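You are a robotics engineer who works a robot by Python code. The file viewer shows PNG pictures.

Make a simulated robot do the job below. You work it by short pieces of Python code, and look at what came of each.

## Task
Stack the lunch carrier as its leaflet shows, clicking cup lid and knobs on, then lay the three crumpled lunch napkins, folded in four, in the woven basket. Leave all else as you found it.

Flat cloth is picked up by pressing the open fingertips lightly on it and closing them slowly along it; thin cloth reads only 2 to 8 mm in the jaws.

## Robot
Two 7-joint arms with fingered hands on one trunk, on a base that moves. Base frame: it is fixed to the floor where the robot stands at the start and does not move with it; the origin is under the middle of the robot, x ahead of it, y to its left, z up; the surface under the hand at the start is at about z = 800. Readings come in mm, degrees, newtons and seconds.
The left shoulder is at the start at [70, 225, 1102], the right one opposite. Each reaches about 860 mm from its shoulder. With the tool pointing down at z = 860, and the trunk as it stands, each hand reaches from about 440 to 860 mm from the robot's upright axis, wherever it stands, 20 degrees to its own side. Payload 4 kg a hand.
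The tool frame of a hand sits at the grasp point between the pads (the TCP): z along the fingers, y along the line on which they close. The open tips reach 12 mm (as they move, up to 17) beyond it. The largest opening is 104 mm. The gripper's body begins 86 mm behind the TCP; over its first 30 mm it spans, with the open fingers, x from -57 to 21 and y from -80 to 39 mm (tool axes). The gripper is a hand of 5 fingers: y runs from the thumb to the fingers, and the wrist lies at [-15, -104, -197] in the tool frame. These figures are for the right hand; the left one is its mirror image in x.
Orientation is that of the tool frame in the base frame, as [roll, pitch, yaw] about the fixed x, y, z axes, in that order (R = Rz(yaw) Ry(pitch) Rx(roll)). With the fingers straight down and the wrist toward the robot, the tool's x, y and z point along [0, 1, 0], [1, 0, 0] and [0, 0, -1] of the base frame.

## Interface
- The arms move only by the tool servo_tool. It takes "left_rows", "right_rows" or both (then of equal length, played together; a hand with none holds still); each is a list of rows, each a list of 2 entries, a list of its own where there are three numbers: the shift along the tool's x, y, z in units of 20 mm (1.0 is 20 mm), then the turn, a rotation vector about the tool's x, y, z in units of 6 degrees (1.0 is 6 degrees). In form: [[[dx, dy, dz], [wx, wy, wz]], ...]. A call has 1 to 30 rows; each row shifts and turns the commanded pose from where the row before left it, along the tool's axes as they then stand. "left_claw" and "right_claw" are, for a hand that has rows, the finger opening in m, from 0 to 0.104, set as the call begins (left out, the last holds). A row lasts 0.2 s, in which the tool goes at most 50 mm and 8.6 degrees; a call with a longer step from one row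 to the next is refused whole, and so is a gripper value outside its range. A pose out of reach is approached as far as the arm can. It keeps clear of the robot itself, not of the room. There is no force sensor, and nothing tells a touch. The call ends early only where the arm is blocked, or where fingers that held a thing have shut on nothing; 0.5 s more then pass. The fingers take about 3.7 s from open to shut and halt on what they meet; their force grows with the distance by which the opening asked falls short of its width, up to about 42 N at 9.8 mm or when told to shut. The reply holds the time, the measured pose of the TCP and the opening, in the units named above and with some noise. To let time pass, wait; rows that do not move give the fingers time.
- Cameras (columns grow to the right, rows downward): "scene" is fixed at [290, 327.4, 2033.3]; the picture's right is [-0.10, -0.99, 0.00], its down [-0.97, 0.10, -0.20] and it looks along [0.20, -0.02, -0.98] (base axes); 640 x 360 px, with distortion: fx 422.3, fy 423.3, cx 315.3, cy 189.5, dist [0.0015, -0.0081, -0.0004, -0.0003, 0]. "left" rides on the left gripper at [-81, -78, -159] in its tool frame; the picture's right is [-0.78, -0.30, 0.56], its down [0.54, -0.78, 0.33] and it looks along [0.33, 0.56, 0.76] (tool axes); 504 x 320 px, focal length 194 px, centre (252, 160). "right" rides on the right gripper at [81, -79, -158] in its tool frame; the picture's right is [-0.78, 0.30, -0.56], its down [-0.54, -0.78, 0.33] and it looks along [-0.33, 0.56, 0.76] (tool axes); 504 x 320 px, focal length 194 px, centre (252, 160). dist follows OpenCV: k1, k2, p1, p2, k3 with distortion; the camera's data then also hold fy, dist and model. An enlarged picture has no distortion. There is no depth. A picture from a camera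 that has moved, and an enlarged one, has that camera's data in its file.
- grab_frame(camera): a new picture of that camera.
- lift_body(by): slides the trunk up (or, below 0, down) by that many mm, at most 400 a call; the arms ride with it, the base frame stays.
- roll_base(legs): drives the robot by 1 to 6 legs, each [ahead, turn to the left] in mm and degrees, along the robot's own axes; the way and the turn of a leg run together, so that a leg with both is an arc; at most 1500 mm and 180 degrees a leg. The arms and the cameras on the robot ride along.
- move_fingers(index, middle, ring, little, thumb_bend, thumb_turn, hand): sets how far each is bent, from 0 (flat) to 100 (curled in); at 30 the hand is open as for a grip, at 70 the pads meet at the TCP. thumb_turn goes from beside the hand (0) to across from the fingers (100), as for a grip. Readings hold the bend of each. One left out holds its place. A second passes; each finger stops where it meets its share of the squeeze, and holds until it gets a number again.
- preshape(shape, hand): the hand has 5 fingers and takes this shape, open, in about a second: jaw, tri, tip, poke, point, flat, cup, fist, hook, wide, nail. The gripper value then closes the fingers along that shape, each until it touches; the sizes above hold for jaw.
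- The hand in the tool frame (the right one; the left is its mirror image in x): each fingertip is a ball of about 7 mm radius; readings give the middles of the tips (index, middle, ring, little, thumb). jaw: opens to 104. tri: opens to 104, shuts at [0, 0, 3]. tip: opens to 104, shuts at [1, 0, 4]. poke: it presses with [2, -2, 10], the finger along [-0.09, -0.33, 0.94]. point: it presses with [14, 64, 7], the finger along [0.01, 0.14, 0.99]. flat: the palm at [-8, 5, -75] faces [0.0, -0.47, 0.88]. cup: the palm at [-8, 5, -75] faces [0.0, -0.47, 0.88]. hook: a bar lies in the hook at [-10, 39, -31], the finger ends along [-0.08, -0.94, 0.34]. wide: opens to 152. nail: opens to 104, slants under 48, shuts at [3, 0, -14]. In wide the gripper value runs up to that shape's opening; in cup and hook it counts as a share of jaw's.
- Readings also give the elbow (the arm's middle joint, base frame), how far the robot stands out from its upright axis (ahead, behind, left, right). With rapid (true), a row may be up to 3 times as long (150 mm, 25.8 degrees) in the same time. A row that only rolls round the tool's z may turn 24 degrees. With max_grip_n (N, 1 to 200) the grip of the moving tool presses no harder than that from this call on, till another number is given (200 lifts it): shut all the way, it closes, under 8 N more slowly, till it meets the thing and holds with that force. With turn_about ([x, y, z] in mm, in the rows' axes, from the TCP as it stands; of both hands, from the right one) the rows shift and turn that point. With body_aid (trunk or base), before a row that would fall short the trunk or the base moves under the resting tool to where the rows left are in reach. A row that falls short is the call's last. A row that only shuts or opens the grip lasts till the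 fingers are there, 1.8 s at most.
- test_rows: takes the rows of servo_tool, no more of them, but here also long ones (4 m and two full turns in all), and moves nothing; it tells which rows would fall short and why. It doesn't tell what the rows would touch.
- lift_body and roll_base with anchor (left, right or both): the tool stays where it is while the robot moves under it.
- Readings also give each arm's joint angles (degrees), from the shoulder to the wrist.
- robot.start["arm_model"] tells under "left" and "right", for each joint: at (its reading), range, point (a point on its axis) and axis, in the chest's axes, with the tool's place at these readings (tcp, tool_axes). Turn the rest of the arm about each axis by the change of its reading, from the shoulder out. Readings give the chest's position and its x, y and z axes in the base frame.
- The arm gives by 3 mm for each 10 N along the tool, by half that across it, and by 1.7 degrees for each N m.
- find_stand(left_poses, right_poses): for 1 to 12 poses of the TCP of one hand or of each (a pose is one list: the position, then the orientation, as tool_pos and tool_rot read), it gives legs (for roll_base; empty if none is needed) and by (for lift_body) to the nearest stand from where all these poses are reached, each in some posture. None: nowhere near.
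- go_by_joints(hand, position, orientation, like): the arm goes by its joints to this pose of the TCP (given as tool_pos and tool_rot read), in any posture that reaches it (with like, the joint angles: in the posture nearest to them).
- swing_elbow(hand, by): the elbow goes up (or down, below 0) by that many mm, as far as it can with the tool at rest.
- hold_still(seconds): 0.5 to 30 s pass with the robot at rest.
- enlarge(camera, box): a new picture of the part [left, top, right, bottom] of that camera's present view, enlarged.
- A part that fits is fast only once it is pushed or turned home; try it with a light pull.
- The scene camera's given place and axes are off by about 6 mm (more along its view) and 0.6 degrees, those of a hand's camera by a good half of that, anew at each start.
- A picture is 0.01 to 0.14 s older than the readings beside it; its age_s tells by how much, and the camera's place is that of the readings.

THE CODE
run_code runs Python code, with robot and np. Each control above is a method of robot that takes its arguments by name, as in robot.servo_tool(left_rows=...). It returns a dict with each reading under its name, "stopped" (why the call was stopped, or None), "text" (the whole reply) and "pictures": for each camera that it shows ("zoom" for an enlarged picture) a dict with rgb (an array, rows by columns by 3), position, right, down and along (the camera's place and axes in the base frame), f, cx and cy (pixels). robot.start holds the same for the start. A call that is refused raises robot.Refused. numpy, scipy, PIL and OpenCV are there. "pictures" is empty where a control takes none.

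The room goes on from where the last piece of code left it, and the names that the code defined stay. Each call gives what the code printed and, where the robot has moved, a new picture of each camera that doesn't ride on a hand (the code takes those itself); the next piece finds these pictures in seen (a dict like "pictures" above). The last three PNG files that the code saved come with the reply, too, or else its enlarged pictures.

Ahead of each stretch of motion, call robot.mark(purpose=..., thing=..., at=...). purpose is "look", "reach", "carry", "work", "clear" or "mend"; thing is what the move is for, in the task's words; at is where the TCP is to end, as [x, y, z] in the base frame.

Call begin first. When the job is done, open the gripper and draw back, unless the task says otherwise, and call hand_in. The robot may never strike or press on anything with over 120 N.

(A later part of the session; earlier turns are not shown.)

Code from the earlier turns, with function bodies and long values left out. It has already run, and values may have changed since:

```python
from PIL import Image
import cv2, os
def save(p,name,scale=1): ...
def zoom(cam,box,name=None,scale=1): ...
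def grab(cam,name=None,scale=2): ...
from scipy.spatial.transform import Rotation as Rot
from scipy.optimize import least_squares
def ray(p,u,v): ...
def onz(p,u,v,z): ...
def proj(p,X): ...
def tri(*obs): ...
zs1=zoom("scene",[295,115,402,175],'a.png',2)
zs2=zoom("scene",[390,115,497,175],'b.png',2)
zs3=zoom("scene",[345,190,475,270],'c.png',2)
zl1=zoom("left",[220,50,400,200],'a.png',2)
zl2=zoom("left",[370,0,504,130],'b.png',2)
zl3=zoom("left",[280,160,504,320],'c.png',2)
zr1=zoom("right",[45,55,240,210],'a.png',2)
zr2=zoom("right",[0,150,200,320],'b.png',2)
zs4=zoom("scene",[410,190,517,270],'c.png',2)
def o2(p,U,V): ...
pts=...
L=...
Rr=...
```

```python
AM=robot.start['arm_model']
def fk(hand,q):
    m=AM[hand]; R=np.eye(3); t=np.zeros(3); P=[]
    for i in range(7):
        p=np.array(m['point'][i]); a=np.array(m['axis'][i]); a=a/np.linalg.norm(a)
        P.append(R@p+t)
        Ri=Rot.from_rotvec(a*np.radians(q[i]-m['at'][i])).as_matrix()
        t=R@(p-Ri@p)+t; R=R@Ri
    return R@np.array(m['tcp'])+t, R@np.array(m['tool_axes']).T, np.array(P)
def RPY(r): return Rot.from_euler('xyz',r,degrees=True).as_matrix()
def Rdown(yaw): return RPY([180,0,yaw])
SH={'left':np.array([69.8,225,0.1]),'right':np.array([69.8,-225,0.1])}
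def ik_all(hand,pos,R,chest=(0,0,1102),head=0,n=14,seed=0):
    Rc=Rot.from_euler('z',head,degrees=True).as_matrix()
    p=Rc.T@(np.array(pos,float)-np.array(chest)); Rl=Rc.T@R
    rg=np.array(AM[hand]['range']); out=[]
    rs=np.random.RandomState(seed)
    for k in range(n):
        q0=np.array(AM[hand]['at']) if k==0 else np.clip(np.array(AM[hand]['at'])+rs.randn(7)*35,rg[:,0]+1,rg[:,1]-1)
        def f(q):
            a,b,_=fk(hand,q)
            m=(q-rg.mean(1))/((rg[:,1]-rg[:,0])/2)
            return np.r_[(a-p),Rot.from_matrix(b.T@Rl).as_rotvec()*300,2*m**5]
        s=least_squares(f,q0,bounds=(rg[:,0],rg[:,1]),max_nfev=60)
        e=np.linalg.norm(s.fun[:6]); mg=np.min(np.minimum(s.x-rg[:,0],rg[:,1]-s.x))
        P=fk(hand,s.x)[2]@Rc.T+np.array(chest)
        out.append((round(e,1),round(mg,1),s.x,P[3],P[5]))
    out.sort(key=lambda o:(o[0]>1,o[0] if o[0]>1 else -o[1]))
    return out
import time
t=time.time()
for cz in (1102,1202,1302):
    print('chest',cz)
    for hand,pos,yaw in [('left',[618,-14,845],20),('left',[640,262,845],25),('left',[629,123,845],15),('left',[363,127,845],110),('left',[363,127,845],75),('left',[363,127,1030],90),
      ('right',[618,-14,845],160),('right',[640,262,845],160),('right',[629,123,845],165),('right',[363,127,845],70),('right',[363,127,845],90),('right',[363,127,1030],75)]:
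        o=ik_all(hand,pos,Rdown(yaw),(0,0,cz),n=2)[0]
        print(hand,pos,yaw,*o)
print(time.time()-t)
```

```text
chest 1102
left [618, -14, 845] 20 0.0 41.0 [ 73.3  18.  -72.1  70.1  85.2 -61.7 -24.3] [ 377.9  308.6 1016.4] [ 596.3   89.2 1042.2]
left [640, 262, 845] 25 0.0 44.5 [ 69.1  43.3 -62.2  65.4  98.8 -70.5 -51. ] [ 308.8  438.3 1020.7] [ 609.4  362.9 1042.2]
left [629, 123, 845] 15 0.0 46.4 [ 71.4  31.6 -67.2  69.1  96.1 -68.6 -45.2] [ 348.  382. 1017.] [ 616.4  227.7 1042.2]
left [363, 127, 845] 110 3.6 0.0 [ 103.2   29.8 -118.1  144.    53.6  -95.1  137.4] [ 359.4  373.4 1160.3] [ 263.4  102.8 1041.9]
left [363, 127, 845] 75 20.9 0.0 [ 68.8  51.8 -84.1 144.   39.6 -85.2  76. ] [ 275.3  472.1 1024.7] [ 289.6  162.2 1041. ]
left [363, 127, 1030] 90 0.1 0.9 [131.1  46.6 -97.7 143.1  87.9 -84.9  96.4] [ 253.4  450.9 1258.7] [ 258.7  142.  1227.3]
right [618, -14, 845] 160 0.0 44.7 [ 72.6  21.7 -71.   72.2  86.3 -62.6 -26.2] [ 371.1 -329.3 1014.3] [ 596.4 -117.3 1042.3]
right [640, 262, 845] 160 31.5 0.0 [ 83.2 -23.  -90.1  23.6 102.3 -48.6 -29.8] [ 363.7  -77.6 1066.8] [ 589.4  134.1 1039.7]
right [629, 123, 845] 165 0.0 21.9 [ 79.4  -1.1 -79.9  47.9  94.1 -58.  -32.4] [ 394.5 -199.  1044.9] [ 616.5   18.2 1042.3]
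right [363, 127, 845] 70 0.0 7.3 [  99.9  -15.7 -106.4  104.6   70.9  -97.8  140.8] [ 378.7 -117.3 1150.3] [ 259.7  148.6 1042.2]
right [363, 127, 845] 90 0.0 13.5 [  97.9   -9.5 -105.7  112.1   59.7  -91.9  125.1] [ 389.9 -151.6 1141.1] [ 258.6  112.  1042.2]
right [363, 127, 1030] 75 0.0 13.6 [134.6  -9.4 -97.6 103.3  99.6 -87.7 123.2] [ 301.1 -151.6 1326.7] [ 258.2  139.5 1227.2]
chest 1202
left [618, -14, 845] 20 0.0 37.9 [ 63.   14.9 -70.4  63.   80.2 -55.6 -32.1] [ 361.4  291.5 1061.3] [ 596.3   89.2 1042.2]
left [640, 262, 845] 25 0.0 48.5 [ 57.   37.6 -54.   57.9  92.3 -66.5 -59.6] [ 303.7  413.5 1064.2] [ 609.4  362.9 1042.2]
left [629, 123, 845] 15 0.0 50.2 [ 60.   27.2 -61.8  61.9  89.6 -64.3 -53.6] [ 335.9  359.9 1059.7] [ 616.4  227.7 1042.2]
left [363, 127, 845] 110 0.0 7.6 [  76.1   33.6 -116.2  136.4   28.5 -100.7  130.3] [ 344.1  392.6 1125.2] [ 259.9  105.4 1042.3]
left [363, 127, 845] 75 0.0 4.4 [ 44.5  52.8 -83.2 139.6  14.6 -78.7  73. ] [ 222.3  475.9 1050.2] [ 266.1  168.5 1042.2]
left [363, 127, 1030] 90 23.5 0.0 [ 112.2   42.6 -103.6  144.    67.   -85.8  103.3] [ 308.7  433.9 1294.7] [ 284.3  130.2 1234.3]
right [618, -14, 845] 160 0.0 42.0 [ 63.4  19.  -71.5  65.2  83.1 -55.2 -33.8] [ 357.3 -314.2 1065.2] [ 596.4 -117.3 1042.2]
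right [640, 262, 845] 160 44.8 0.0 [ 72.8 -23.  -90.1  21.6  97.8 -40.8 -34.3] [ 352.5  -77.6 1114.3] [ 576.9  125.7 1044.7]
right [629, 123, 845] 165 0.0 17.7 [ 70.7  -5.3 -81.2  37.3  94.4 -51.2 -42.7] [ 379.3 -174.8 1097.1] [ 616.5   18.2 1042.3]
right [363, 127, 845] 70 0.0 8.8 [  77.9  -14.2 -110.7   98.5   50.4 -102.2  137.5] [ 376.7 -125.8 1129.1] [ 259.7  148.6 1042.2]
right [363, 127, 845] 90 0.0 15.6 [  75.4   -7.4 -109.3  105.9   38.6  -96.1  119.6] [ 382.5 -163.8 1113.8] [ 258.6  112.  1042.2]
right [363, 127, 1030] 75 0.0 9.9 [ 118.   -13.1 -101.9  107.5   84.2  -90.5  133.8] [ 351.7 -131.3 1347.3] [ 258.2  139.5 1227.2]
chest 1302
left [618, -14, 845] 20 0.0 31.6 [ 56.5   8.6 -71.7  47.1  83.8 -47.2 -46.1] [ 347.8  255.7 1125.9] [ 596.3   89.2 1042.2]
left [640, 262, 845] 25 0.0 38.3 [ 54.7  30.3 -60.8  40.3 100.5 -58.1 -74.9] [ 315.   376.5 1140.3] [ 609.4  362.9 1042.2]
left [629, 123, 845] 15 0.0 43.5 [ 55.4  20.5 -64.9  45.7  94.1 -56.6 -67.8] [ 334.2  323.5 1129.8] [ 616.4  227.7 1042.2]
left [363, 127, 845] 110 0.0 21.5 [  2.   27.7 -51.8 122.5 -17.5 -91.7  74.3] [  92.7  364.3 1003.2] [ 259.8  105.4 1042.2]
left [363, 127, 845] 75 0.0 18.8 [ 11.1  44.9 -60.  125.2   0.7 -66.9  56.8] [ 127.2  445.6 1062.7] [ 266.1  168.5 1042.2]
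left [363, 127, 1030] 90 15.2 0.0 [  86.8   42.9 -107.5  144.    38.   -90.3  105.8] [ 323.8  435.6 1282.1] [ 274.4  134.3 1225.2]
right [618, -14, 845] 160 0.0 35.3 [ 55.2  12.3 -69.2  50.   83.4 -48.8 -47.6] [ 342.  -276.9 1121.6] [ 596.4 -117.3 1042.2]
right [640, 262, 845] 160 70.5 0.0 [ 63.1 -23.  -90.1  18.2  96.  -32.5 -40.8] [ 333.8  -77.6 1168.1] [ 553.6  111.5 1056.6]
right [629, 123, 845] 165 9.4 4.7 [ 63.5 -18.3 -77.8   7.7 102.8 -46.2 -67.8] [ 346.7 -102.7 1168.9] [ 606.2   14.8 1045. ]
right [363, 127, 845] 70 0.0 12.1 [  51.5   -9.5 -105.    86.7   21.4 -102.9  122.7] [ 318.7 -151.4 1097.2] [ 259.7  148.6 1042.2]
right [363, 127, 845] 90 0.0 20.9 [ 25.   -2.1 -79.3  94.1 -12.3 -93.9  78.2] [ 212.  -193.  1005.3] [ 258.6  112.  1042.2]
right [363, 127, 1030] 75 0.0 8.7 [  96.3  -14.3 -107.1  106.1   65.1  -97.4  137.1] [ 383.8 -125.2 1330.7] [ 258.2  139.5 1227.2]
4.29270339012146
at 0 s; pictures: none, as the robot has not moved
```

```python
poses=[('left',[618,-14,845],20),('left',[618,-14,960],20),('left',[640,262,845],25),('left',[363,127,845],112),('left',[363,127,1040],112),('left',[363,127,1040],90),('left',[363,127,845],70),('left',[395,284,805],90),
 ('right',[615,-157,820],90),('right',[395,-20,812],90),('right',[380,-190,812],90),('right',[363,199,1040],90),('right',[363,127,1080],90)]
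for bx in (-40,-60,-80):
  for cz in (1152,1202,1252):
    print(bx,cz,[ (o[1] if o[0]<1 else -o[0]) for o in [ik_all(h,p,Rdown(y),(bx,0,cz),n=1)[0] for h,p,y in poses]])
```

```text
-40 1152 [np.float64(33.5), np.float64(35.6), np.float64(43.4), np.float64(9.3), np.float64(7.5), np.float64(4.1), np.float64(6.2), np.float64(14.5), np.float64(50.5), np.float64(23.5), np.float64(9.5), np.float64(7.4), np.float64(20.0)]
-40 1202 [np.float64(31.2), np.float64(35.2), np.float64(36.9), np.float64(13.9), np.float64(5.3), np.float64(1.8), np.float64(11.0), np.float64(20.1), np.float64(53.8), np.float64(27.5), np.float64(15.2), np.float64(6.6), np.float64(18.6)]
-40 1252 [np.float64(27.4), np.float64(34.0), np.float64(25.0), np.float64(16.0), np.float64(5.0), np.float64(1.4), np.float64(17.2), np.float64(27.0), np.float64(50.2), np.float64(29.8), np.float64(22.1), np.float64(6.2), np.float64(17.4)]
-60 1152 [np.float64(29.4), np.float64(31.8), np.float64(31.0), np.float64(12.6), np.float64(10.9), np.float64(7.7), np.float64(9.8), np.float64(18.0), np.float64(51.0), np.float64(26.8), np.float64(13.0), np.float64(8.0), np.float64(20.5)]
-60 1202 [np.float64(26.3), np.float64(31.3), np.float64(20.2), np.float64(17.0), np.float64(8.8), np.float64(5.5), np.float64(14.4), np.float64(23.5), np.float64(51.0), np.float64(29.7), np.float64(18.5), np.float64(7.4), np.float64(19.4)]
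-60 1252 [np.float64(17.5), np.float64(30.0), np.float64(-7.3), np.float64(20.8), np.float64(8.5), np.float64(5.1), np.float64(20.3), np.float64(30.1), np.float64(47.3), np.float64(32.1), np.float64(25.2), np.float64(7.2), np.float64(18.5)]
-80 1152 [np.float64(23.2), np.float64(26.7), np.float64(-2.5), np.float64(16.0), np.float64(14.4), np.float64(11.3), np.float64(13.5), np.float64(21.7), np.float64(50.9), np.float64(30.2), np.float64(16.6), np.float64(8.5), np.float64(20.9)]
-80 1202 [np.float64(8.7), np.float64(26.2), np.float64(-10.9), np.float64(20.3), np.float64(12.4), np.float64(9.2), np.float64(17.9), np.float64(26.9), np.float64(48.0), np.float64(31.7), np.float64(21.9), np.float64(8.1), np.float64(20.1)]
-80 1252 [np.float64(-12.4), np.float64(24.2), np.float64(-22.4), np.float64(18.7), np.float64(12.1), np.float64(8.9), np.float64(23.6), np.float64(33.5), np.float64(44.5), np.float64(34.3), np.float64(28.5), np.float64(7.9), np.float64(19.4)]
at 0 s; pictures: none, as the robot has not moved
```

```python
S=dict(robot.start)
def upd(r,show=True):
    for k,v in r.items():
        if k not in('pictures','text'): S[k]=v
    if show:
        print('stopped',r.get('stopped'),'t',r.get('clock'))
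        for h in('left','right'):
            print(h,r.get(h+'_tool_pos'),r.get(h+'_tool_rot'),'open',r.get(h+'_opening'),'q',r.get(h+'_joint angles'),'elb',r.get(h+'_elbow'))
    return r
robot.mark(purpose="reach",thing="green tin (stand for the lunch carrier)",at=[449,246,1048])
r=upd(robot.lift_body(by=90))
plA=grab('left');prA=grab('right')
r=upd(robot.roll_base(legs=[[-55,0]]))
print(r['text'])
plB=grab('left','a.png');prB=grab('right','b.png')
zs5=zoom("scene",[270,190,400,280],'c.png',2)
```

```text
stopped None t 1.7
left [504.1, 246.0, 1047.1] [-179.9, 0.0, 90.0] open 103.7 q [57.0, 54.8, -39.1, 124.2, 54.9, -97.1, 50.0] elb [247.0, 487.0, 1096.0]
right [532.4, -198.6, 1091.0] [-179.9, 0.0, 90.0] open 103.7 q [77.5, 48.5, -56.0, 116.6, 59.9, -97.4, 56.5] elb [298.0, -461.0, 1153.0]
stopped None t 3.0
left [445.7, 246.1, 1049.4] [179.8, 0.0, 90.0] open 103.7 q [57.1, 54.8, -39.1, 124.2, 54.9, -97.1, 50.0] elb [192.0, 487.0, 1097.0]
right [474.1, -197.9, 1093.4] [179.9, 0.0, 90.0] open 103.7 q [77.6, 48.4, -56.0, 116.6, 59.9, -97.5, 56.5] elb [243.0, -460.9, 1154.0]
clock: 3.0
left_tool_pos: [445.7, 246.1, 1049.4]
left_tool_rot: [179.8, 0.0, 90.0]
left_opening: 103.7
left_shape: jaw
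left_bend: [30.0, 30.0, 30.0, 30.0, 30.0, 97.0]
left_fingertips: [[-5.8, 58.2, 3.0], [11.7, 58.5, 4.2], [27.0, 59.4, -0.1], [43.2, 56.8, -19.0], [0.3, -58.7, 2.5]]
left_joint angles: [57.1, 54.8, -39.1, 124.2, 54.9, -97.1, 50.0]
left_elbow: [192.0, 487.0, 1097.0]
right_tool_pos: [474.1, -197.9, 1093.4]
right_tool_rot: [179.9, 0.0, 90.0]
right_opening: 103.7
right_shape: jaw
right_bend: [30.0, 30.0, 30.0, 30.0, 30.0, 97.0]
right_fingertips: [[5.5, 58.2, 2.2], [-10.6, 58.5, 4.5], [-28.2, 58.7, -0.6], [-43.0, 57.8, -19.3], [0.2, -58.8, 2.3]]
right_joint angles: [77.6, 48.4, -56.0, 116.6, 59.9, -97.5, 56.5]
right_elbow: [243.0, -460.9, 1154.0]
trunk travel left (down, up): [-688.0, 252.0]
robot x, y, heading: [-53.4, -1.5, 0.1]
stands out: [610.0, 270.0, 570.0, 540.0]
chest position: [-58.2, -0.0, 1192.5]
chest axes: [[1.0, 0.0, 0.0027], [0.0, 1.0, 0.0], [-0.0027, 0.0, 1.0]]
at 3 s; pictures: scene, a.png, b.png, c.png
```

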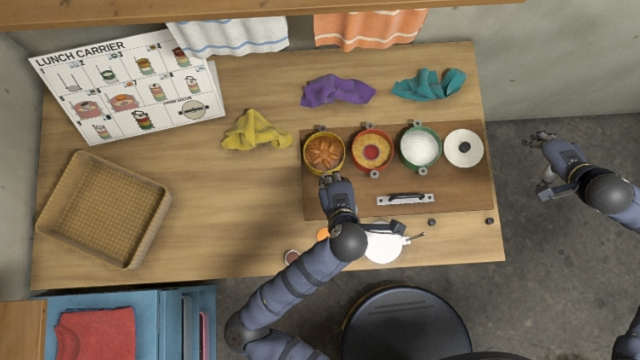

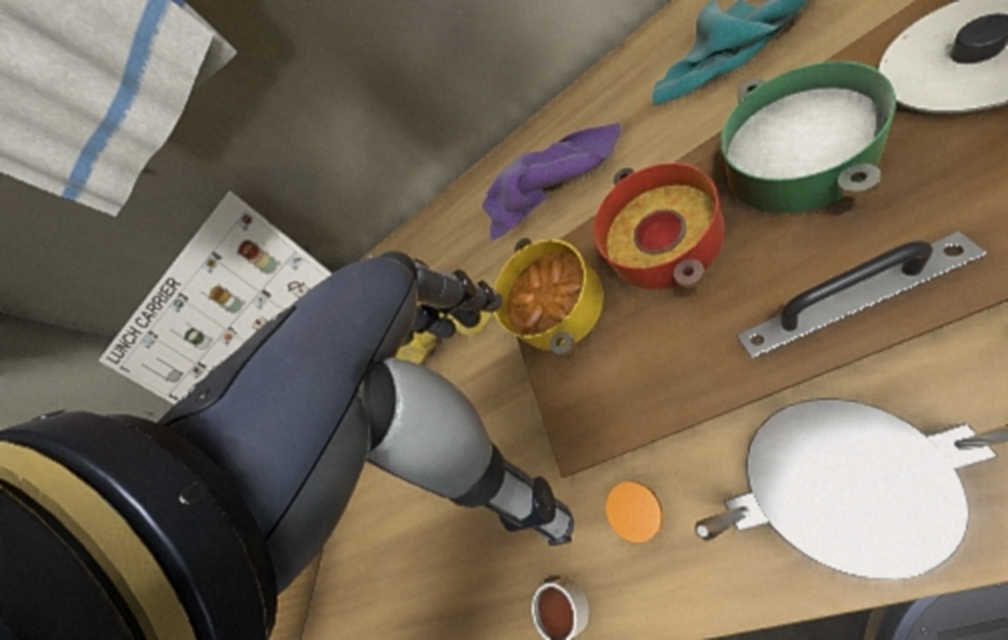

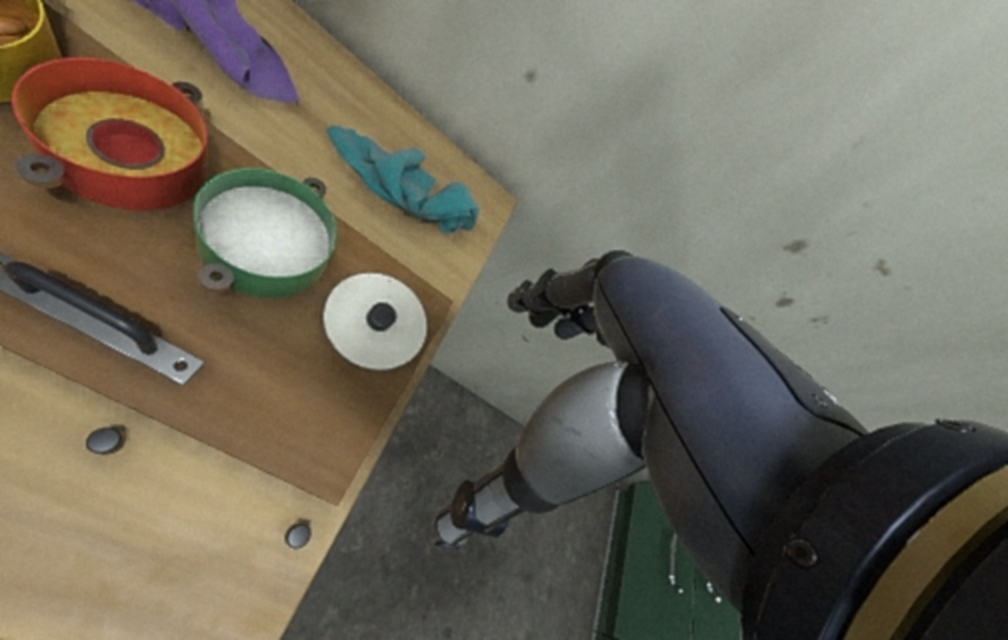

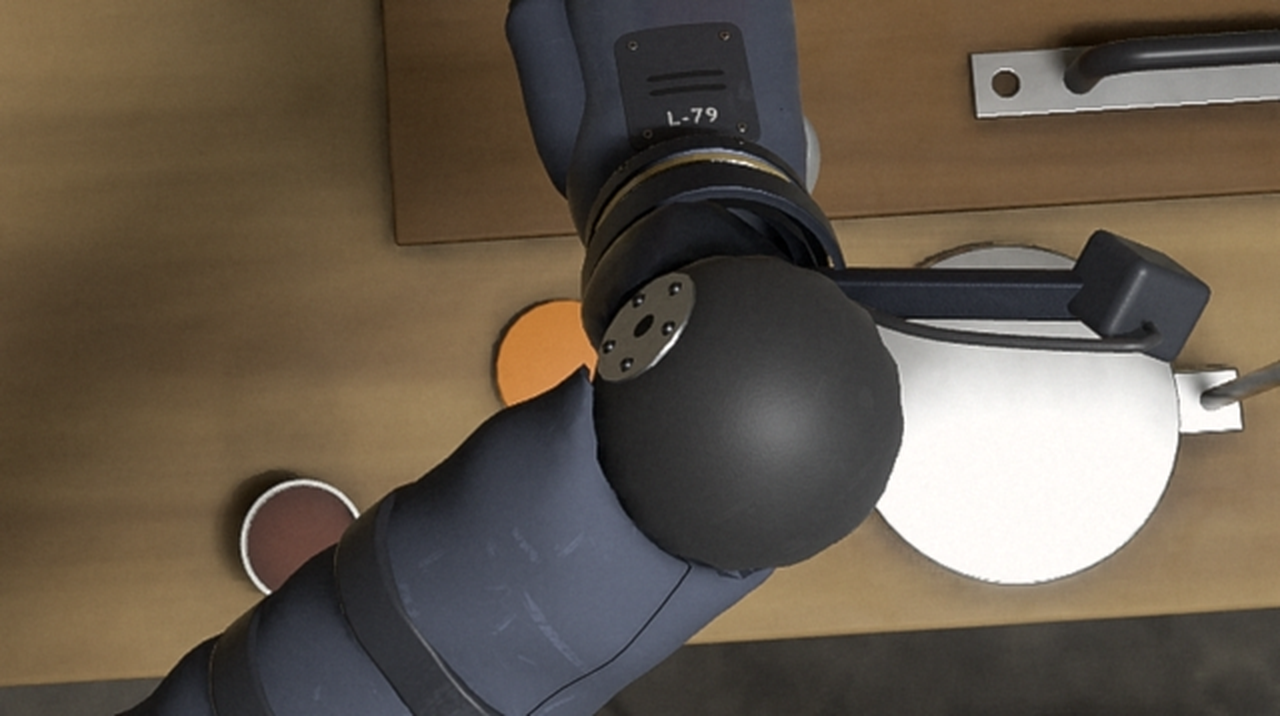

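```python
zlB1=zoom("left",[240,20,460,185],'a.png',2)
zlB2=zoom("left",[255,180,504,320],'b.png',2)
zlB3=zoom("left",[355,0,504,190],'c.png',2)
for z in (plB,zlB1,zlB2,zlB3): print(z['position'],z['along']*1000,z['f'],z['cx'],z['cy'])
```

```text
[ 367.   165.1 1207.3] [ 558.8  332.6 -759.7] 193.7 252.0 160.0
[ 367.   165.1 1207.3] [ 558.8  332.6 -759.7] 375.7 61.9 271.5
[ 367.   165.1 1207.3] [ 558.8  332.6 -759.7] 392.1 -6.1 -3.9
[ 367.   165.1 1207.3] [ 558.8  332.6 -759.7] 326.3 79.6 269.5
at 3 s; pictures: a.png, b.png, c.png
```

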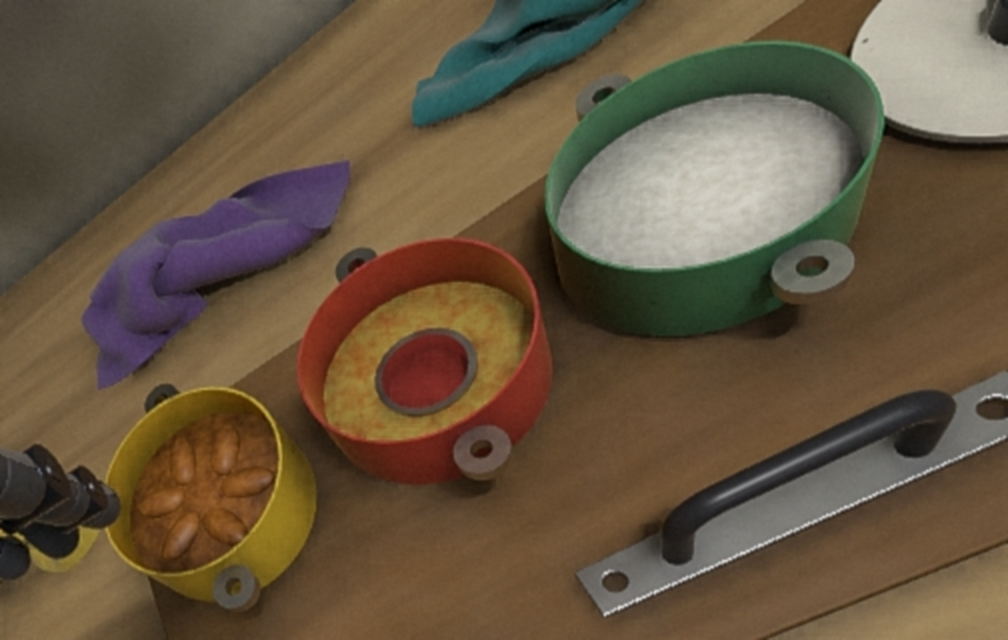

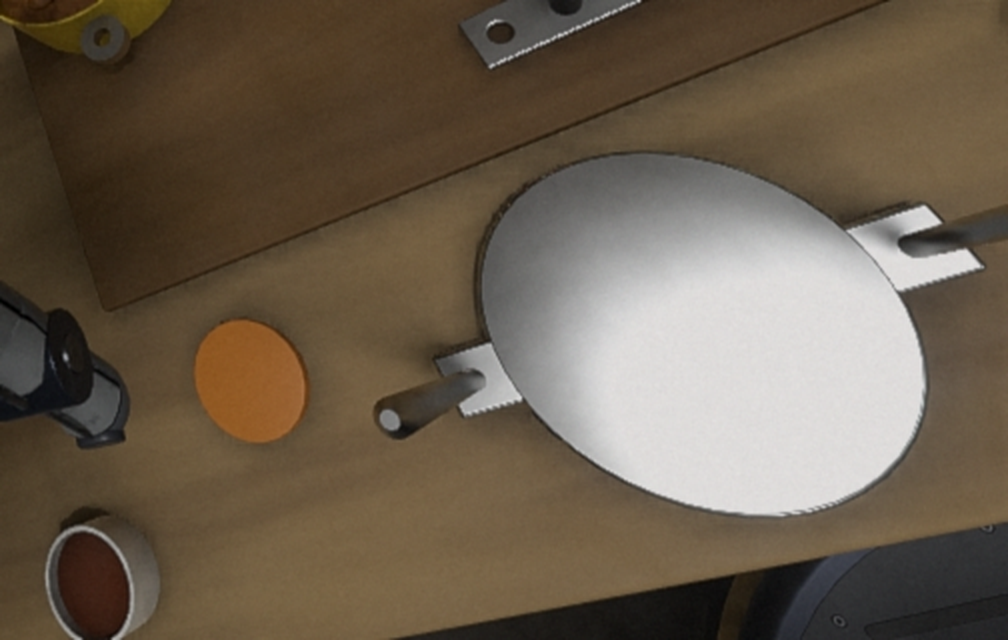

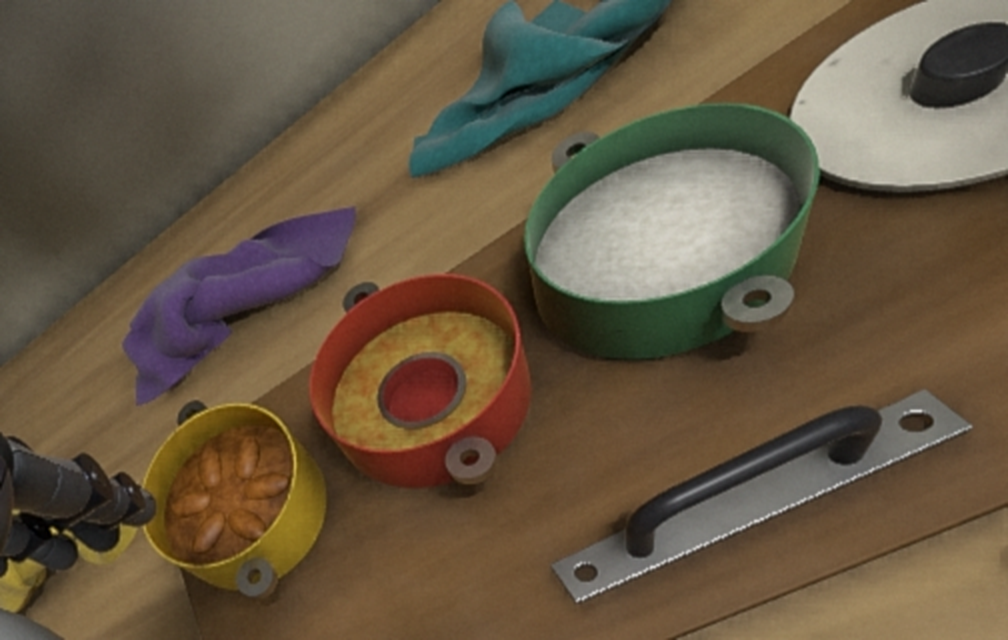

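```python
zrB1=zoom("right",[0,25,240,190],'a.png',2)
zrB2=zoom("right",[0,120,240,285],'b.png',2)
zs6=zoom("scene",[295,118,402,186],'c.png',2)
```

```text
at 3 s; pictures: a.png, b.png, c.png
```

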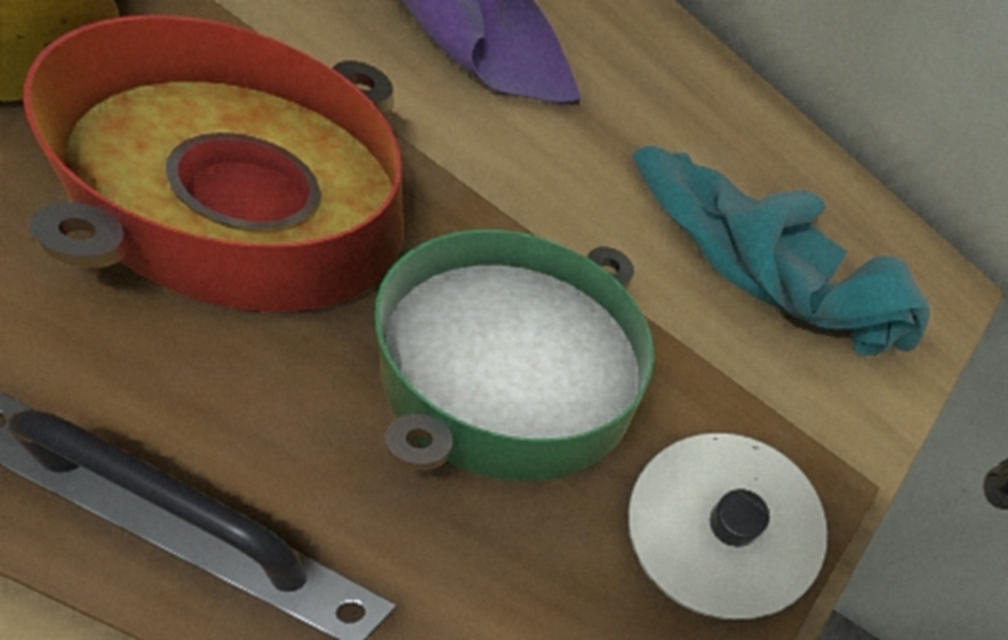

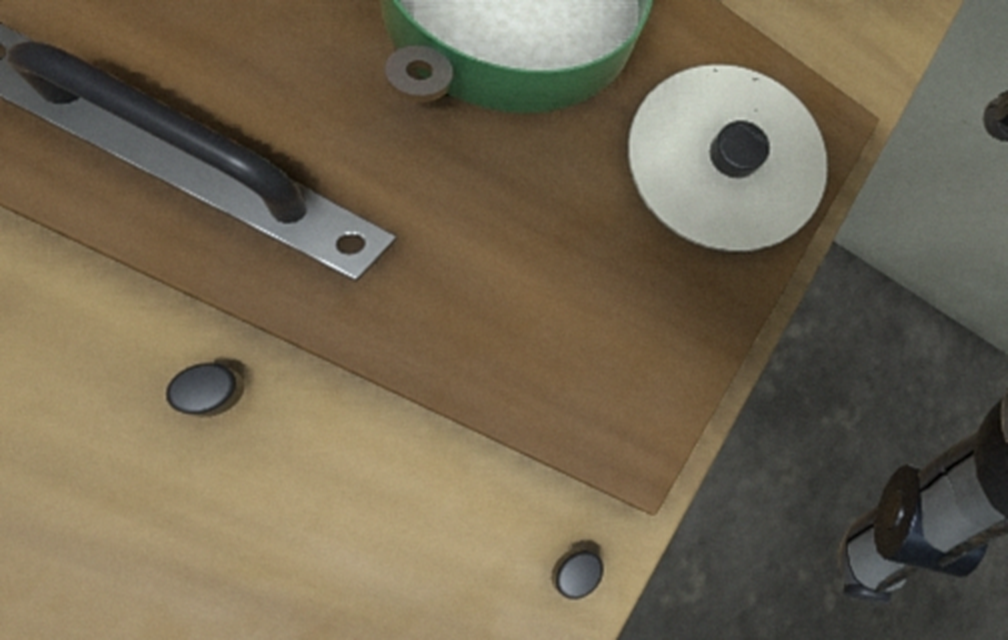

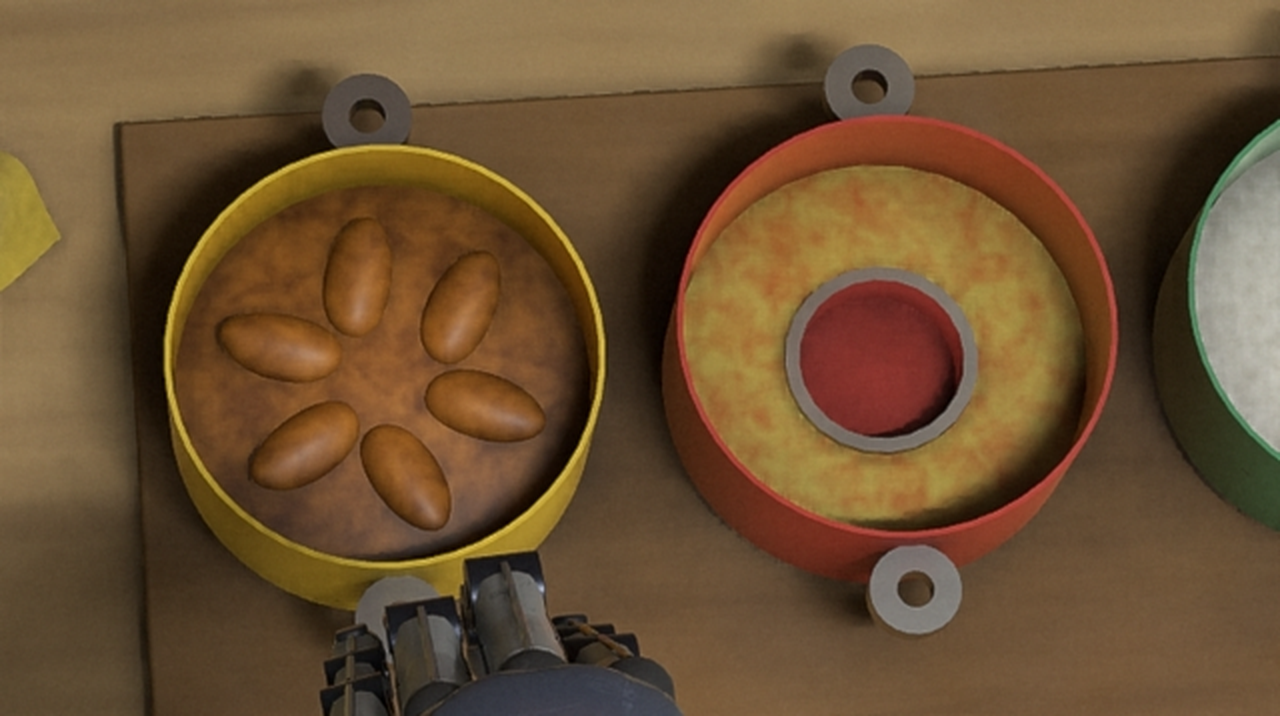

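```python
OBS=[] # (cam, shot, pic, u, v, name)
def add(cam,shot,p,d,s=2):
    for k,(U,V) in d.items(): OBS.append((cam,shot,p,U/s,V/s,k))
add('scene',0,zs2,dict(gn=(395.5,668),gf=(330,102),lidk=(904,374),matRf=(1089,50),spot=(790,202),spot2=(706,250)))
add('scene',0,zs6,dict(rn=(915.5,589),rf=(869.5,86),well=(881.5,360),yf=(367,116),matLf=(117,123)))
add('scene',0,zs3,dict(bhR=(815.5,66),bRf=(848,31),bRn=(856,100),bLf=(339,61),tLf=(128,447),tLn=(132,514),tRf=(638,416),tRn=(644,483),rodL=(234.5,421),rodR=(767,388)))
add('scene',0,zs4,dict(matRn=(914,171),k1=(362,286),k2=(885,274)))
add('scene',0,zs5,dict(bhL=(1005,83),bLn=(977,118),matLn=(397,244),cup=(303,541)))
add('left','l0',zl1,dict(rn=(696,372),well=(607,258),yn=(324,572),bhL=(905,578),bLf=(841,562),bLn=(890,629)))
add('left','l0',zl2,dict(gn=(913,330)))
add('left','l0',zl3,dict(tLf=(524,577),matLn=(68,454)))
add('right','r0',zr1,dict(gn=(225.5,351),gf=(526,109),lidk=(713,452),bhR=(122,613),matRf=(889,411),spot=(727,360),spot2=(674,349)))
add('right','r0',zr2,dict(bRf=(258,188),bRn=(196,251),matRn=(611,549)))
add('left','lB',zlB1,dict(gn=(812,265),rn=(482,448),well=(426,371),yn=(235,587),bhL=(614,580),bLf=(577,573),bLn=(606,615),spot=(868,41)))
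add('left','lB',zlB2,dict(matLn=(106,311),tLf=(437,360),tLn=(464,417),tRf=(925,205),tRn=(984,266),rodL=(390,419),cup=(88,584)))
add('left','lB',zlB3,dict(bhR=(916,420),bRf=(923,390),bRn=(972,427)))
add('right','rB',zrB1,dict(rn=(76,229),well=(243,180),gn=(419,438),gf=(610,268),rf=(361,83),lidk=(743,513),matRf=(878,488),bhR=(350,611)))
add('right','rB',zrB2,dict(bRf=(396,237),bRn=(356,278),matRn=(654,514),k1=(201,388),k2=(579,574)))
GROUPS=[['gn','gf','rn','rf','yn','yf'],['bhR','bhL','bRf','bRn','bLf','bLn'],['matRf','matRn','matLf','matLn'],['tLf','tLn','tRf','tRn'],['rodL','rodR'],['k1','k2'],['spot','spot2']]
CAL={c:np.zeros(6) for c in('scene','left','right')}
def corr(p,cam,extra=None,cal=None):
    c=(CAL[cam] if cal is None else cal)
    if extra is not None: c=c+extra
    Rm=np.c_[p['right'],p['down'],p['along']]
    U,_,Vt=np.linalg.svd(Rm); Rm=U@Vt
    R2=Rm@Rot.from_rotvec(np.radians(c[3:])).as_matrix()
    q=dict(p); q['position']=np.array(p['position'])+Rm@c[:3]; q['right'],q['down'],q['along']=R2.T
    return q
LM={}
def BA(verbose=True):
    names=sorted({o[5] for o in OBS}); shots=sorted({o[1] for o in OBS if o[0]!='scene'}); cams=['scene','left','right']
    X0=[]
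    for n in names:
        ob=[(corr(o[2],o[0]),o[3],o[4]) for o in OBS if o[5]==n]
        X0.append(LM[n] if n in LM else (tri(*ob)[0] if len({(o[0],o[1]) for o in OBS if o[5]==n})>1 else onz(*ob[0],850)))
    x0=np.r_[np.concatenate([CAL[c] for c in cams]),np.zeros(6*len(shots)),np.ravel(X0)]
    pics={}
    for o in OBS: pics.setdefault(id(o[2]),[]).append(o)
    def f(x,det=False):
        cal={c:x[6*i:6*i+6] for i,c in enumerate(cams)}
        sh={s:x[18+6*i:24+6*i] for i,s in enumerate(shots)}
        X=dict(zip(names,x[18+6*len(shots):].reshape(-1,3)))
        res=[];D=[]
        for os_ in pics.values():
            cam,shot,p=os_[0][:3]
            q=corr(p,cam,sh.get(shot) if cam!='scene' else None,cal[cam])
            e=proj(q,np.array([X[o[5]] for o in os_]))-np.array([[o[3],o[4]] for o in os_])
            res.append(e.ravel()/0.5); D+=[(o[0],o[1],o[5],ee) for o,ee in zip(os_,e)]
        res.append(cal['scene']/np.array([4,4,8,.4,.4,.4]))
        for c in cams[1:]: res.append(cal[c]/np.array([2.3,2.3,3.5,.25,.25,.25]))
        for s in shots: res.append(sh[s]/np.array([.6,.6,.6,.07,.07,.07]))
        for g in GROUPS:
            z=np.array([X[n][2] for n in g if n in X]); res.append((z-z.mean())/0.2)
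        for fn in EXTRA: res.append(np.atleast_1d(fn(X)))
        if det: return cal,sh,X,D
        return np.concatenate(res)
    s=least_squares(f,x0,loss='soft_l1',f_scale=2,x_scale='jac',max_nfev=30)
    cal,sh,X,D=f(s.x,True)
    CAL.update(cal); LM.update(X)
    global SHOT; SHOT=sh
    sd=np.sqrt(np.diag(np.linalg.pinv(s.jac.T@s.jac)))
    if verbose:
        with np.printoptions(precision=2):
            for i,c in enumerate(cams): print(c,cal[c],'sd',sd[6*i:6*i+6])
            print('rms',np.sqrt(np.mean([d[3]**2 for d in D])),[(d[:3],d[3]) for d in D if np.abs(d[3]).max()>1.0])
        for i,n in enumerate(names): print(n,X[n],sd[18+6*len(shots)+3*i:][:3])
EXTRA=[lambda X:((X['rodL']-X['rodR'])[:2]@(X['rodL']-X['rodR'])[:2])**.5/0.3-np.linalg.norm(X['bhL']-X['bhR'])/0.3,
       lambda X:((X['rodL']+X['rodR'])/2-(X['tLf']+X['tLn']+X['tRf']+X['tRn'])/4)[:2]/0.3]
t=time.time();BA();print(time.time()-t)
for a,b in(('gn','gf'),('rn','rf'),('yn','yf'),('bhL','bhR'),('rodL','rodR')): d=LM[b]-LM[a];print(a,np.linalg.norm(d),np.degrees(np.arctan2(d[1],d[0])),(LM[a]+LM[b])/2)
```

```text
scene [0.09 0.66 0.56 0.   0.03 0.19] sd [3.14 3.05 4.67 0.15 0.16 0.18]
left [-0.24 -0.64 -0.94 -0.25 -0.12 -0.59] sd [1.81 1.85 2.48 0.2  0.17 0.19]
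right [-0.15 -0.4   3.38  0.03  0.02  0.1 ] sd [1.87 1.83 2.54 0.17 0.16 0.17]
rms 4.1520472570971725 [(('scene', 0, 'spot'), array([-5.98, -0.78])), (('scene', 0, 'matLf'), array([-0.  , -2.94])), (('scene', 0, 'rodL'), array([-6.41, 16.47])), (('scene', 0, 'rodR'), array([-24.91,   0.81])), (('right', 'r0', 'spot'), array([-0.99,  2.18])), (('right', 'r0', 'spot2'), array([1.02, 3.68])), (('left', 'lB', 'gn'), array([-0.23,  1.21])), (('left', 'lB', 'bhL'), array([0.09, 1.08])), (('left', 'lB', 'spot'), array([ 10.45, -12.73])), (('left', 'lB', 'rodL'), array([36.03, -9.92])), (('left', 'lB', 'bhR'), array([-0.48,  1.19]))]
bLf [493.  124.4 813.1] [2.3 1.9 3.3]
bLn [469.8 125.5 813.1] [2.3 1.9 3.3]
bRf [485.6 -42.8 813. ] [2.3 1.9 3.3]
bRn [462.1 -41.8 813.1] [2.3 1.9 3.3]
bhL [481.2 113.9 813.2] [2.3 1.8 3.3]
bhR [474.5 -30.5 813.2] [2.3 1.9 3.3]
cup [342.9 385.4 829.9] [2.4 2.6 3.6]
gf [689.6 -18.5 855.3] [2.8 2.  3.1]
gn [546.3 -11.8 855.7] [2.3 1.9 3.1]
k1 [402.1 -26.1 817. ] [2.2 1.9 3.4]
k2 [ 387.5 -194.1  817.1] [2.3 2.3 3.4]
lidk [ 612.  -155.2  832.3] [2.7 2.2 3.5]
matLf [727.  329.9 807.4] [3.6 2.6 3.4]
matLn [447.  341.8 807.5] [2.4 2.4 3.4]
matRf [ 698.8 -227.9  807.5] [3.1 2.5 3.4]
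matRn [ 421.  -214.3  807.5] [2.4 2.3 3.4]
rf [696.3 121.3 855.4] [2.8 2.  3.1]
rn [552.8 128.2 855.5] [2.4 1.9 3.1]
rodL [362.4 194.1 934.1] [ 7.4  7.5 71.7]
rodR [365.3  49.  934.1] [ 6.7  7.3 71.7]
spot [ 668. -142.  806.] [3.1 2.5 4.9]
spot2 [ 657.  -121.1  806.1] [3.  2.5 4.9]
tLf [376.2 208.5 811.7] [2.2 2.  3.5]
tLn [354.7 210.1 811.7] [2.2 2.  3.5]
tRf [368.2  45.  811.7] [2.2 1.9 3.5]
tRn [347.1  46.  811.7] [2.2 1.9 3.5]
well [623.8 124.7 833.1] [2.6 1.9 3.3]
yf [702.7 261.  855.5] [2.9 2.3 3.1]
yn [559.1 268.7 855.5] [2.5 2.2 3.1]
2.7711567878723145
gn 143.5260732442688 -2.6956394266415056 [617.9 -15.1 855.5]
rn 143.65140065266215 -2.7360569860489807 [624.6 124.8 855.4]
yn 143.72242304345477 -3.0693837466524196 [630.9 264.8 855.5]
bhL 144.55911740721035 -92.67735839922884 [477.8  41.7 813.2]
rodL 145.11873509338275 -88.84624338836896 [363.9 121.5 934.1]
at 3 s; pictures: none, as the robot has not moved
```

```python
OBS=[o if not(o[1]=='lB' and o[5]=='spot') else o[:5]+('spot2',) for o in OBS]
LM['rodL']=np.array([366,198,1000.]);LM['rodR']=np.array([360,54,1000.])
BA()
for a,b in(('gn','gf'),('rn','rf'),('yn','yf'),('bhL','bhR'),('rodL','rodR')): d=LM[b]-LM[a];print(a,np.linalg.norm(d),np.degrees(np.arctan2(d[1],d[0])),(LM[a]+LM[b])/2)
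```

```text
scene [-0.91  4.7   0.57  0.22  0.08  0.5 ] sd [2.76 2.56 4.45 0.1  0.12 0.18]
left [-0.01 -1.36 -1.54 -0.24 -0.21 -0.31] sd [1.75 1.83 2.37 0.14 0.13 0.16]
right [-0.53 -0.53  1.56 -0.17  0.06  0.27] sd [1.85 1.81 2.41 0.17 0.15 0.17]
rms 0.30815724919928345 [(('left', 'lB', 'bhR'), array([-0.24,  1.08]))]
bLf [492.5 124.7 813.9] [2.1 1.8 3.1]
bLn [469.4 125.9 813.9] [2.1 1.8 3.1]
bRf [484.3 -42.  813.8] [2.1 1.8 3.1]
bRn [460.9 -40.9 813.9] [2.1 1.8 3.1]
bhL [480.8 114.  813.9] [2.1 1.8 3.1]
bhR [473.3 -29.5 814.1] [2.1 1.8 3.1]
cup [343.6 386.1 831.7] [2.3 2.4 3.4]
gf [688.1 -19.1 856.7] [2.6 2.  2.9]
gn [545.  -11.3 856.9] [2.2 1.8 2.9]
k1 [400.8 -25.1 818.2] [2.  1.8 3.2]
k2 [ 385.4 -192.9  818.2] [2.2 2.2 3.2]
lidk [ 609.4 -154.8  835. ] [2.5 2.1 3.3]
matLf [726.  328.9 808.1] [2.9 2.5 3.2]
matLn [447.6 342.3 808.1] [2.2 2.3 3.2]
matRf [ 696.7 -228.8  808.1] [2.8 2.4 3.2]
matRn [ 418.8 -213.5  808.1] [2.2 2.2 3.2]
rf [695.5 120.5 856.8] [2.6 2.  3. ]
rn [552.1 128.2 856.8] [2.2 1.8 2.9]
rodL [ 364.7  200.  1013.1] [2.  1.8 3. ]
rodR [ 357.3   56.5 1013.1] [2.  1.7 3. ]
spot [ 661.7 -141.1  818.9] [2.6 2.2 3.2]
spot2 [ 651.4 -118.1  818.9] [2.6 2.1 3.2]
tLf [376.  209.4 809.7] [2.1 1.9 3.3]
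tLn [354.7 211.1 809.7] [2.1 1.9 3.4]
tRf [367.4  45.5 809.7] [2.  1.8 3.4]
tRn [346.3  46.5 809.7] [2.  1.8 3.4]
well [623.  124.4 834.3] [2.4 1.9 3.1]
yf [702.7 260.  856.8] [2.7 2.2 2.9]
yn [559.1 268.3 856.8] [2.3 2.1 2.9]
gn 143.31767376331024 -3.107289237066409 [616.5 -15.2 856.8]
rn 143.61853602279933 -3.059277401221594 [623.8 124.3 856.8]
yn 143.78362707907905 -3.3171825182413563 [630.9 264.1 856.8]
bhL 143.6981541700965 -93.00612201902037 [477.   42.2 814. ]
rodL 143.67353895995223 -92.95497837730638 [ 361.   128.3 1013.1]
at 3 s; pictures: none, as the robot has not moved
```

```python
def circ(c,r,n=90,R=np.eye(3)):
    a=np.linspace(0,2*np.pi,n,endpoint=False); return np.array(c)+ (np.c_[np.cos(a),np.sin(a),0*a]*r)@R.T
def overlay(p,cam,sets,name,scale=2,shot=None,col=(0,255,255),raw=False):
    q=p if raw else corr(p,cam,SHOT.get(shot))
    im=np.array(Image.fromarray(p['rgb']).resize((p['rgb'].shape[1]*scale,p['rgb'].shape[0]*scale),Image.LANCZOS))
    for X in sets:
        for u,v in proj(q,X)*scale:
            if 0<=u<im.shape[1] and 0<=v<im.shape[0]: cv2.circle(im,(int(u*16-8),int(v*16-8)),18,col,-1,cv2.LINE_AA,4)
    Image.fromarray(im).save(name)
TIN={k:(LM[k+'n']+LM[k+'f'])/2 for k in 'gry'}
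sets=[]
for k in 'gry':
    c=TIN[k]; sets+= [circ([c[0],c[1],862],59.3),circ([c[0],c[1],808],59.3,40),circ(LM[k+'n'],12.3,24),circ(LM[k+'n'],4.7,12)]
overlay(zl1,'left',sets,'a.png',shot='l0');overlay(zr1,'right',sets,'b.png',shot='r0');overlay(zs6,'scene',sets,'c.png')
```

```text
at 3 s; pictures: a.png, b.png, c.png
```

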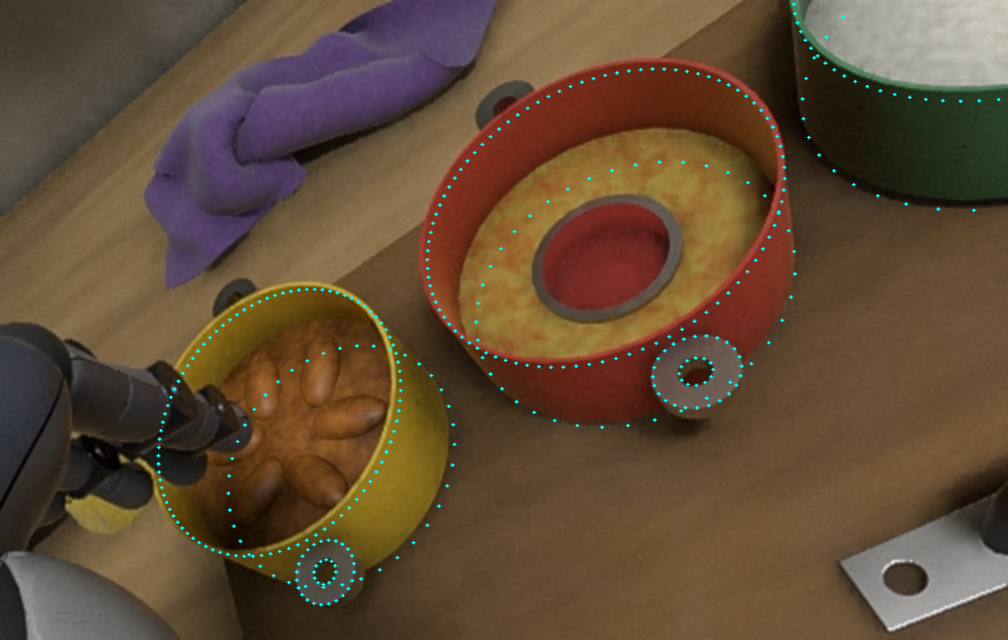

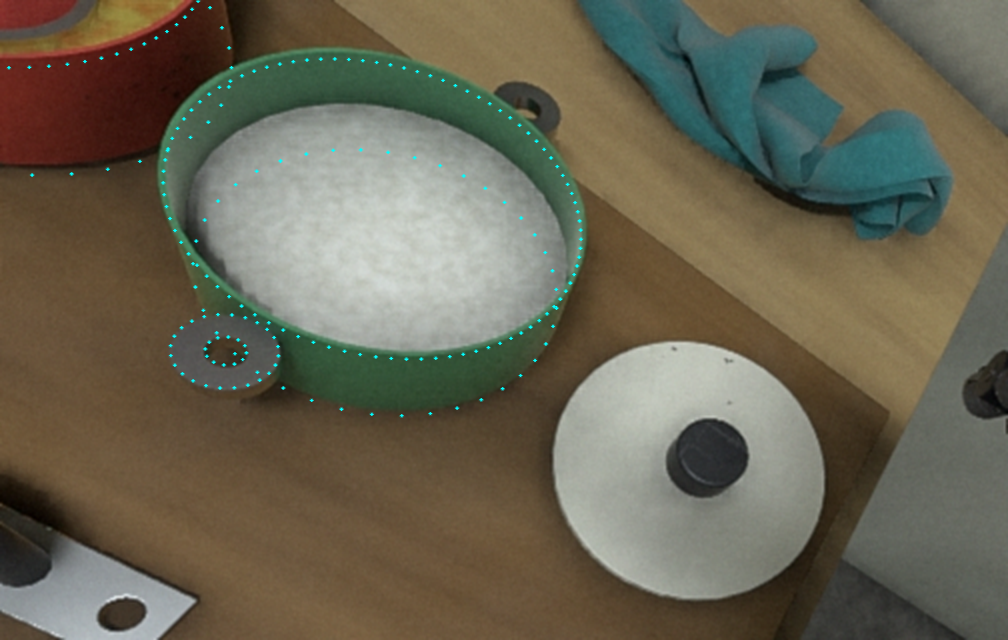

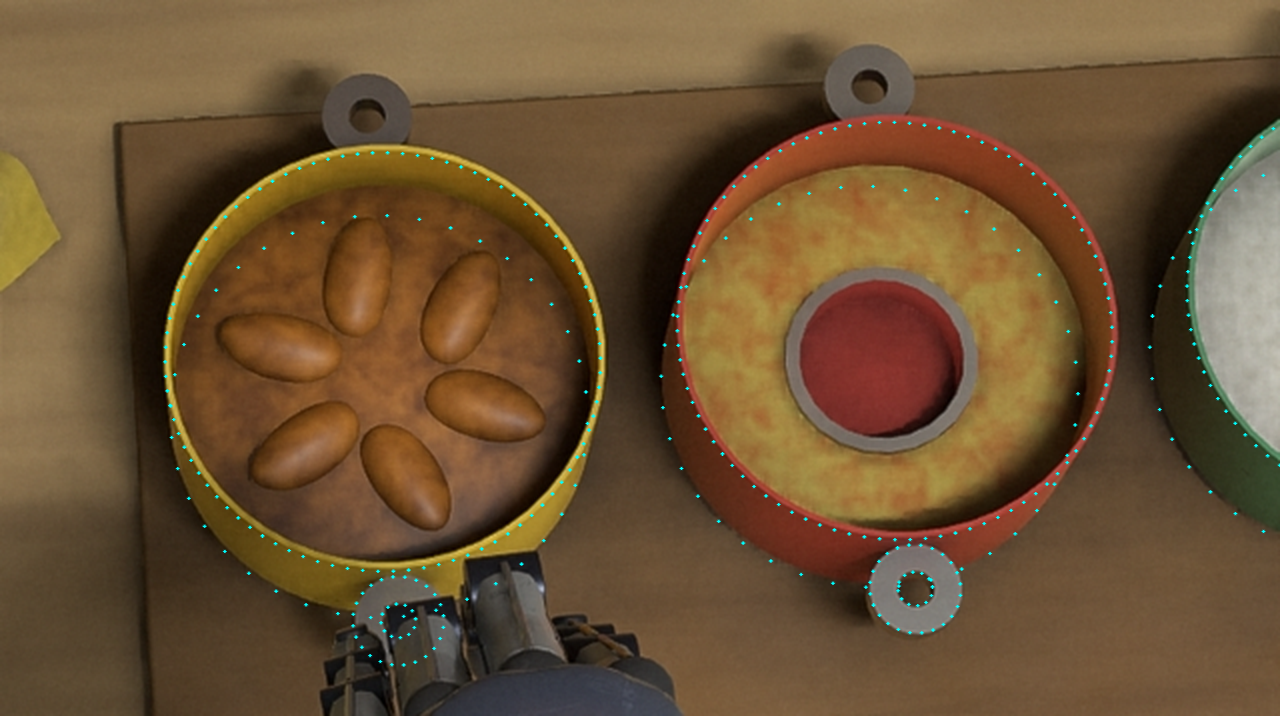

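```python
from scipy.spatial.transform import Slerp
from scipy.interpolate import CubicSpline, PchipInterpolator
def cur(h): return np.array(S[h+'_tool_pos'],float),RPY(S[h+'_tool_rot'])
def path(h,wps,v=35,w=7,ease=True,start=None,n=None):
    """poses (one per row) through waypoints [(pos,R)], smooth monotone interpolation"""
    p0,R0=start if start is not None else cur(h)
    P=[np.array(p0,float)];Rs=[R0]
    for p,R in wps:
        P.append(np.array(p,float));Rs.append(Rs[-1] if R is None else (Rdown(R) if np.isscalar(R) else R))
    P=np.array(P);rot=Rot.from_matrix(Rs)
    seg=[max(np.linalg.norm(P[i+1]-P[i])/v,np.degrees((rot[i].inv()*rot[i+1]).magnitude())/w,1e-3) for i in range(len(P)-1)]
    T=np.r_[0,np.cumsum(seg)]
    fp=PchipInterpolator(T,P) if len(P)>2 else (lambda t:np.array([np.interp(t,T,P[:,i]) for i in range(3)]).T)
    sl=Slerp(T,rot)
    N=n or max(1,int(np.ceil(T[-1]+(1.5 if ease and T[-1]>1.5 else 0))))
    while True:
        wt=np.ones(N)
        if ease and N>=3: wt[0]=wt[-1]=0.45
        if ease and N>=7: wt[0]=wt[-1]=0.35; wt[1]=wt[-2]=0.75
        tt=np.clip(np.cumsum(wt)/wt.sum()*T[-1],0,T[-1])
        out=list(zip(fp(tt),sl(tt).as_matrix()))
        rows=torows((p0,R0),out)
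        if n or (max(np.linalg.norm(r[0]) for r in rows)*20<48 and max(np.linalg.norm(r[1]) for r in rows)*6<8.4): return out
        N+=1
def torows(st,poses):
    p,R=st;rows=[]
    for p2,R2 in poses:
        rows.append([(R.T@(p2-p)/20).tolist(),(np.degrees(Rot.from_matrix(R.T@R2).as_rotvec())/6).tolist()]);p,R=p2,R2
    return rows
def go(h,wps,claw=None,v=35,w=7,test=False,show=True,hold=0,ease=True,n=None,**kw):
    ps=path(h,wps,v,w,ease,n=n); rows=torows(cur(h),ps)+[[[0,0,0],[0,0,0]]]*hold
    if test: print(robot.test_rows(**{h+'_rows':rows[:30]})['text']); return
    for i in range(0,len(rows),30):
        a={h+'_rows':rows[i:i+30]}
        if claw is not None: a[h+'_claw']=claw/1000
        r=robot.servo_tool(**a,**kw); upd(r,False)
        if r['stopped']: break
    if show: rep(h,r,wps[-1][0])
    return r
def rep(h,r,tgt=None):
    print(h,'t',r['clock'],'stopped',r['stopped'],'pos',r[h+'_tool_pos'],'rot',r[h+'_tool_rot'],'open',r[h+'_opening'],'err',None if tgt is None else np.array(r[h+'_tool_pos'])-tgt,'\n  q',r[h+'_joint angles'],'elb',r[h+'_elbow'],'chest',r['chest position'])
    ex=[l for l in r['text'].split('\n') if not any(l.startswith(k) for k in('clock','left_','right_','trunk travel','robot x','stands out','chest'))]
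    if ex: print('  >>',ex)
def rel(h,d,n=1,claw=None,hold=0,turn=(0,0,0),show=True,**kw):
    R=cur(h)[1]; rows=[[(R.T@np.array(d,float)/20/n).tolist(),(R.T@np.array(turn,float)/6/n).tolist()]]*n+[[[0,0,0],[0,0,0]]]*hold
    a={h+'_rows':rows}
    if claw is not None: a[h+'_claw']=claw/1000
    r=robot.servo_tool(**a,**kw); upd(r,False)
    if show: rep(h,r)
    return r
def tips(h):
    p,R=cur(h); return p+np.array(S[h+'_fingertips'])@R.T
def armclear(h,pts):
    p,R=cur(h); wr=p+R@np.array([15 if h=='left' else -15,-104,-197]); e=np.array(S[h+'_elbow']); out=[]
    for X in pts:
        t=np.clip((X-e)@(wr-e)/((wr-e)@(wr-e)),0,1); out.append(round(float(np.linalg.norm(e+t*(wr-e)-X))))
    return out
robot.mark(purpose="reach",thing="green tin",at=[616,-15,845])
r=upd(robot.preshape(shape="wide",hand="left"),False); print(S['left_fingertips'],S['left_opening'],S['left_bend'])
g=TIN['g']
wp=[([540,120,1030],55),([g[0],g[1],935],20)]
go('left',wp,test=True)
```

```text
[[-5.9, 81.8, -12.6], [10.7, 80.8, -11.8], [28.4, 81.3, -15.4], [45.0, 75.7, -36.1], [0.0, -82.4, -15.4]] 150.5 [15.0, 18.0, 15.0, 1.0, 0.0, 100.0]
every row is in reach
left fingertips at the last pose, as now bent (base frame): [[639.0, -94.0, 948.0], [654.0, -88.0, 947.0], [670.0, -82.0, 950.0], [684.0, -71.0, 971.0], [588.0, 63.0, 950.0]]
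at 4 s; pictures: scene
```

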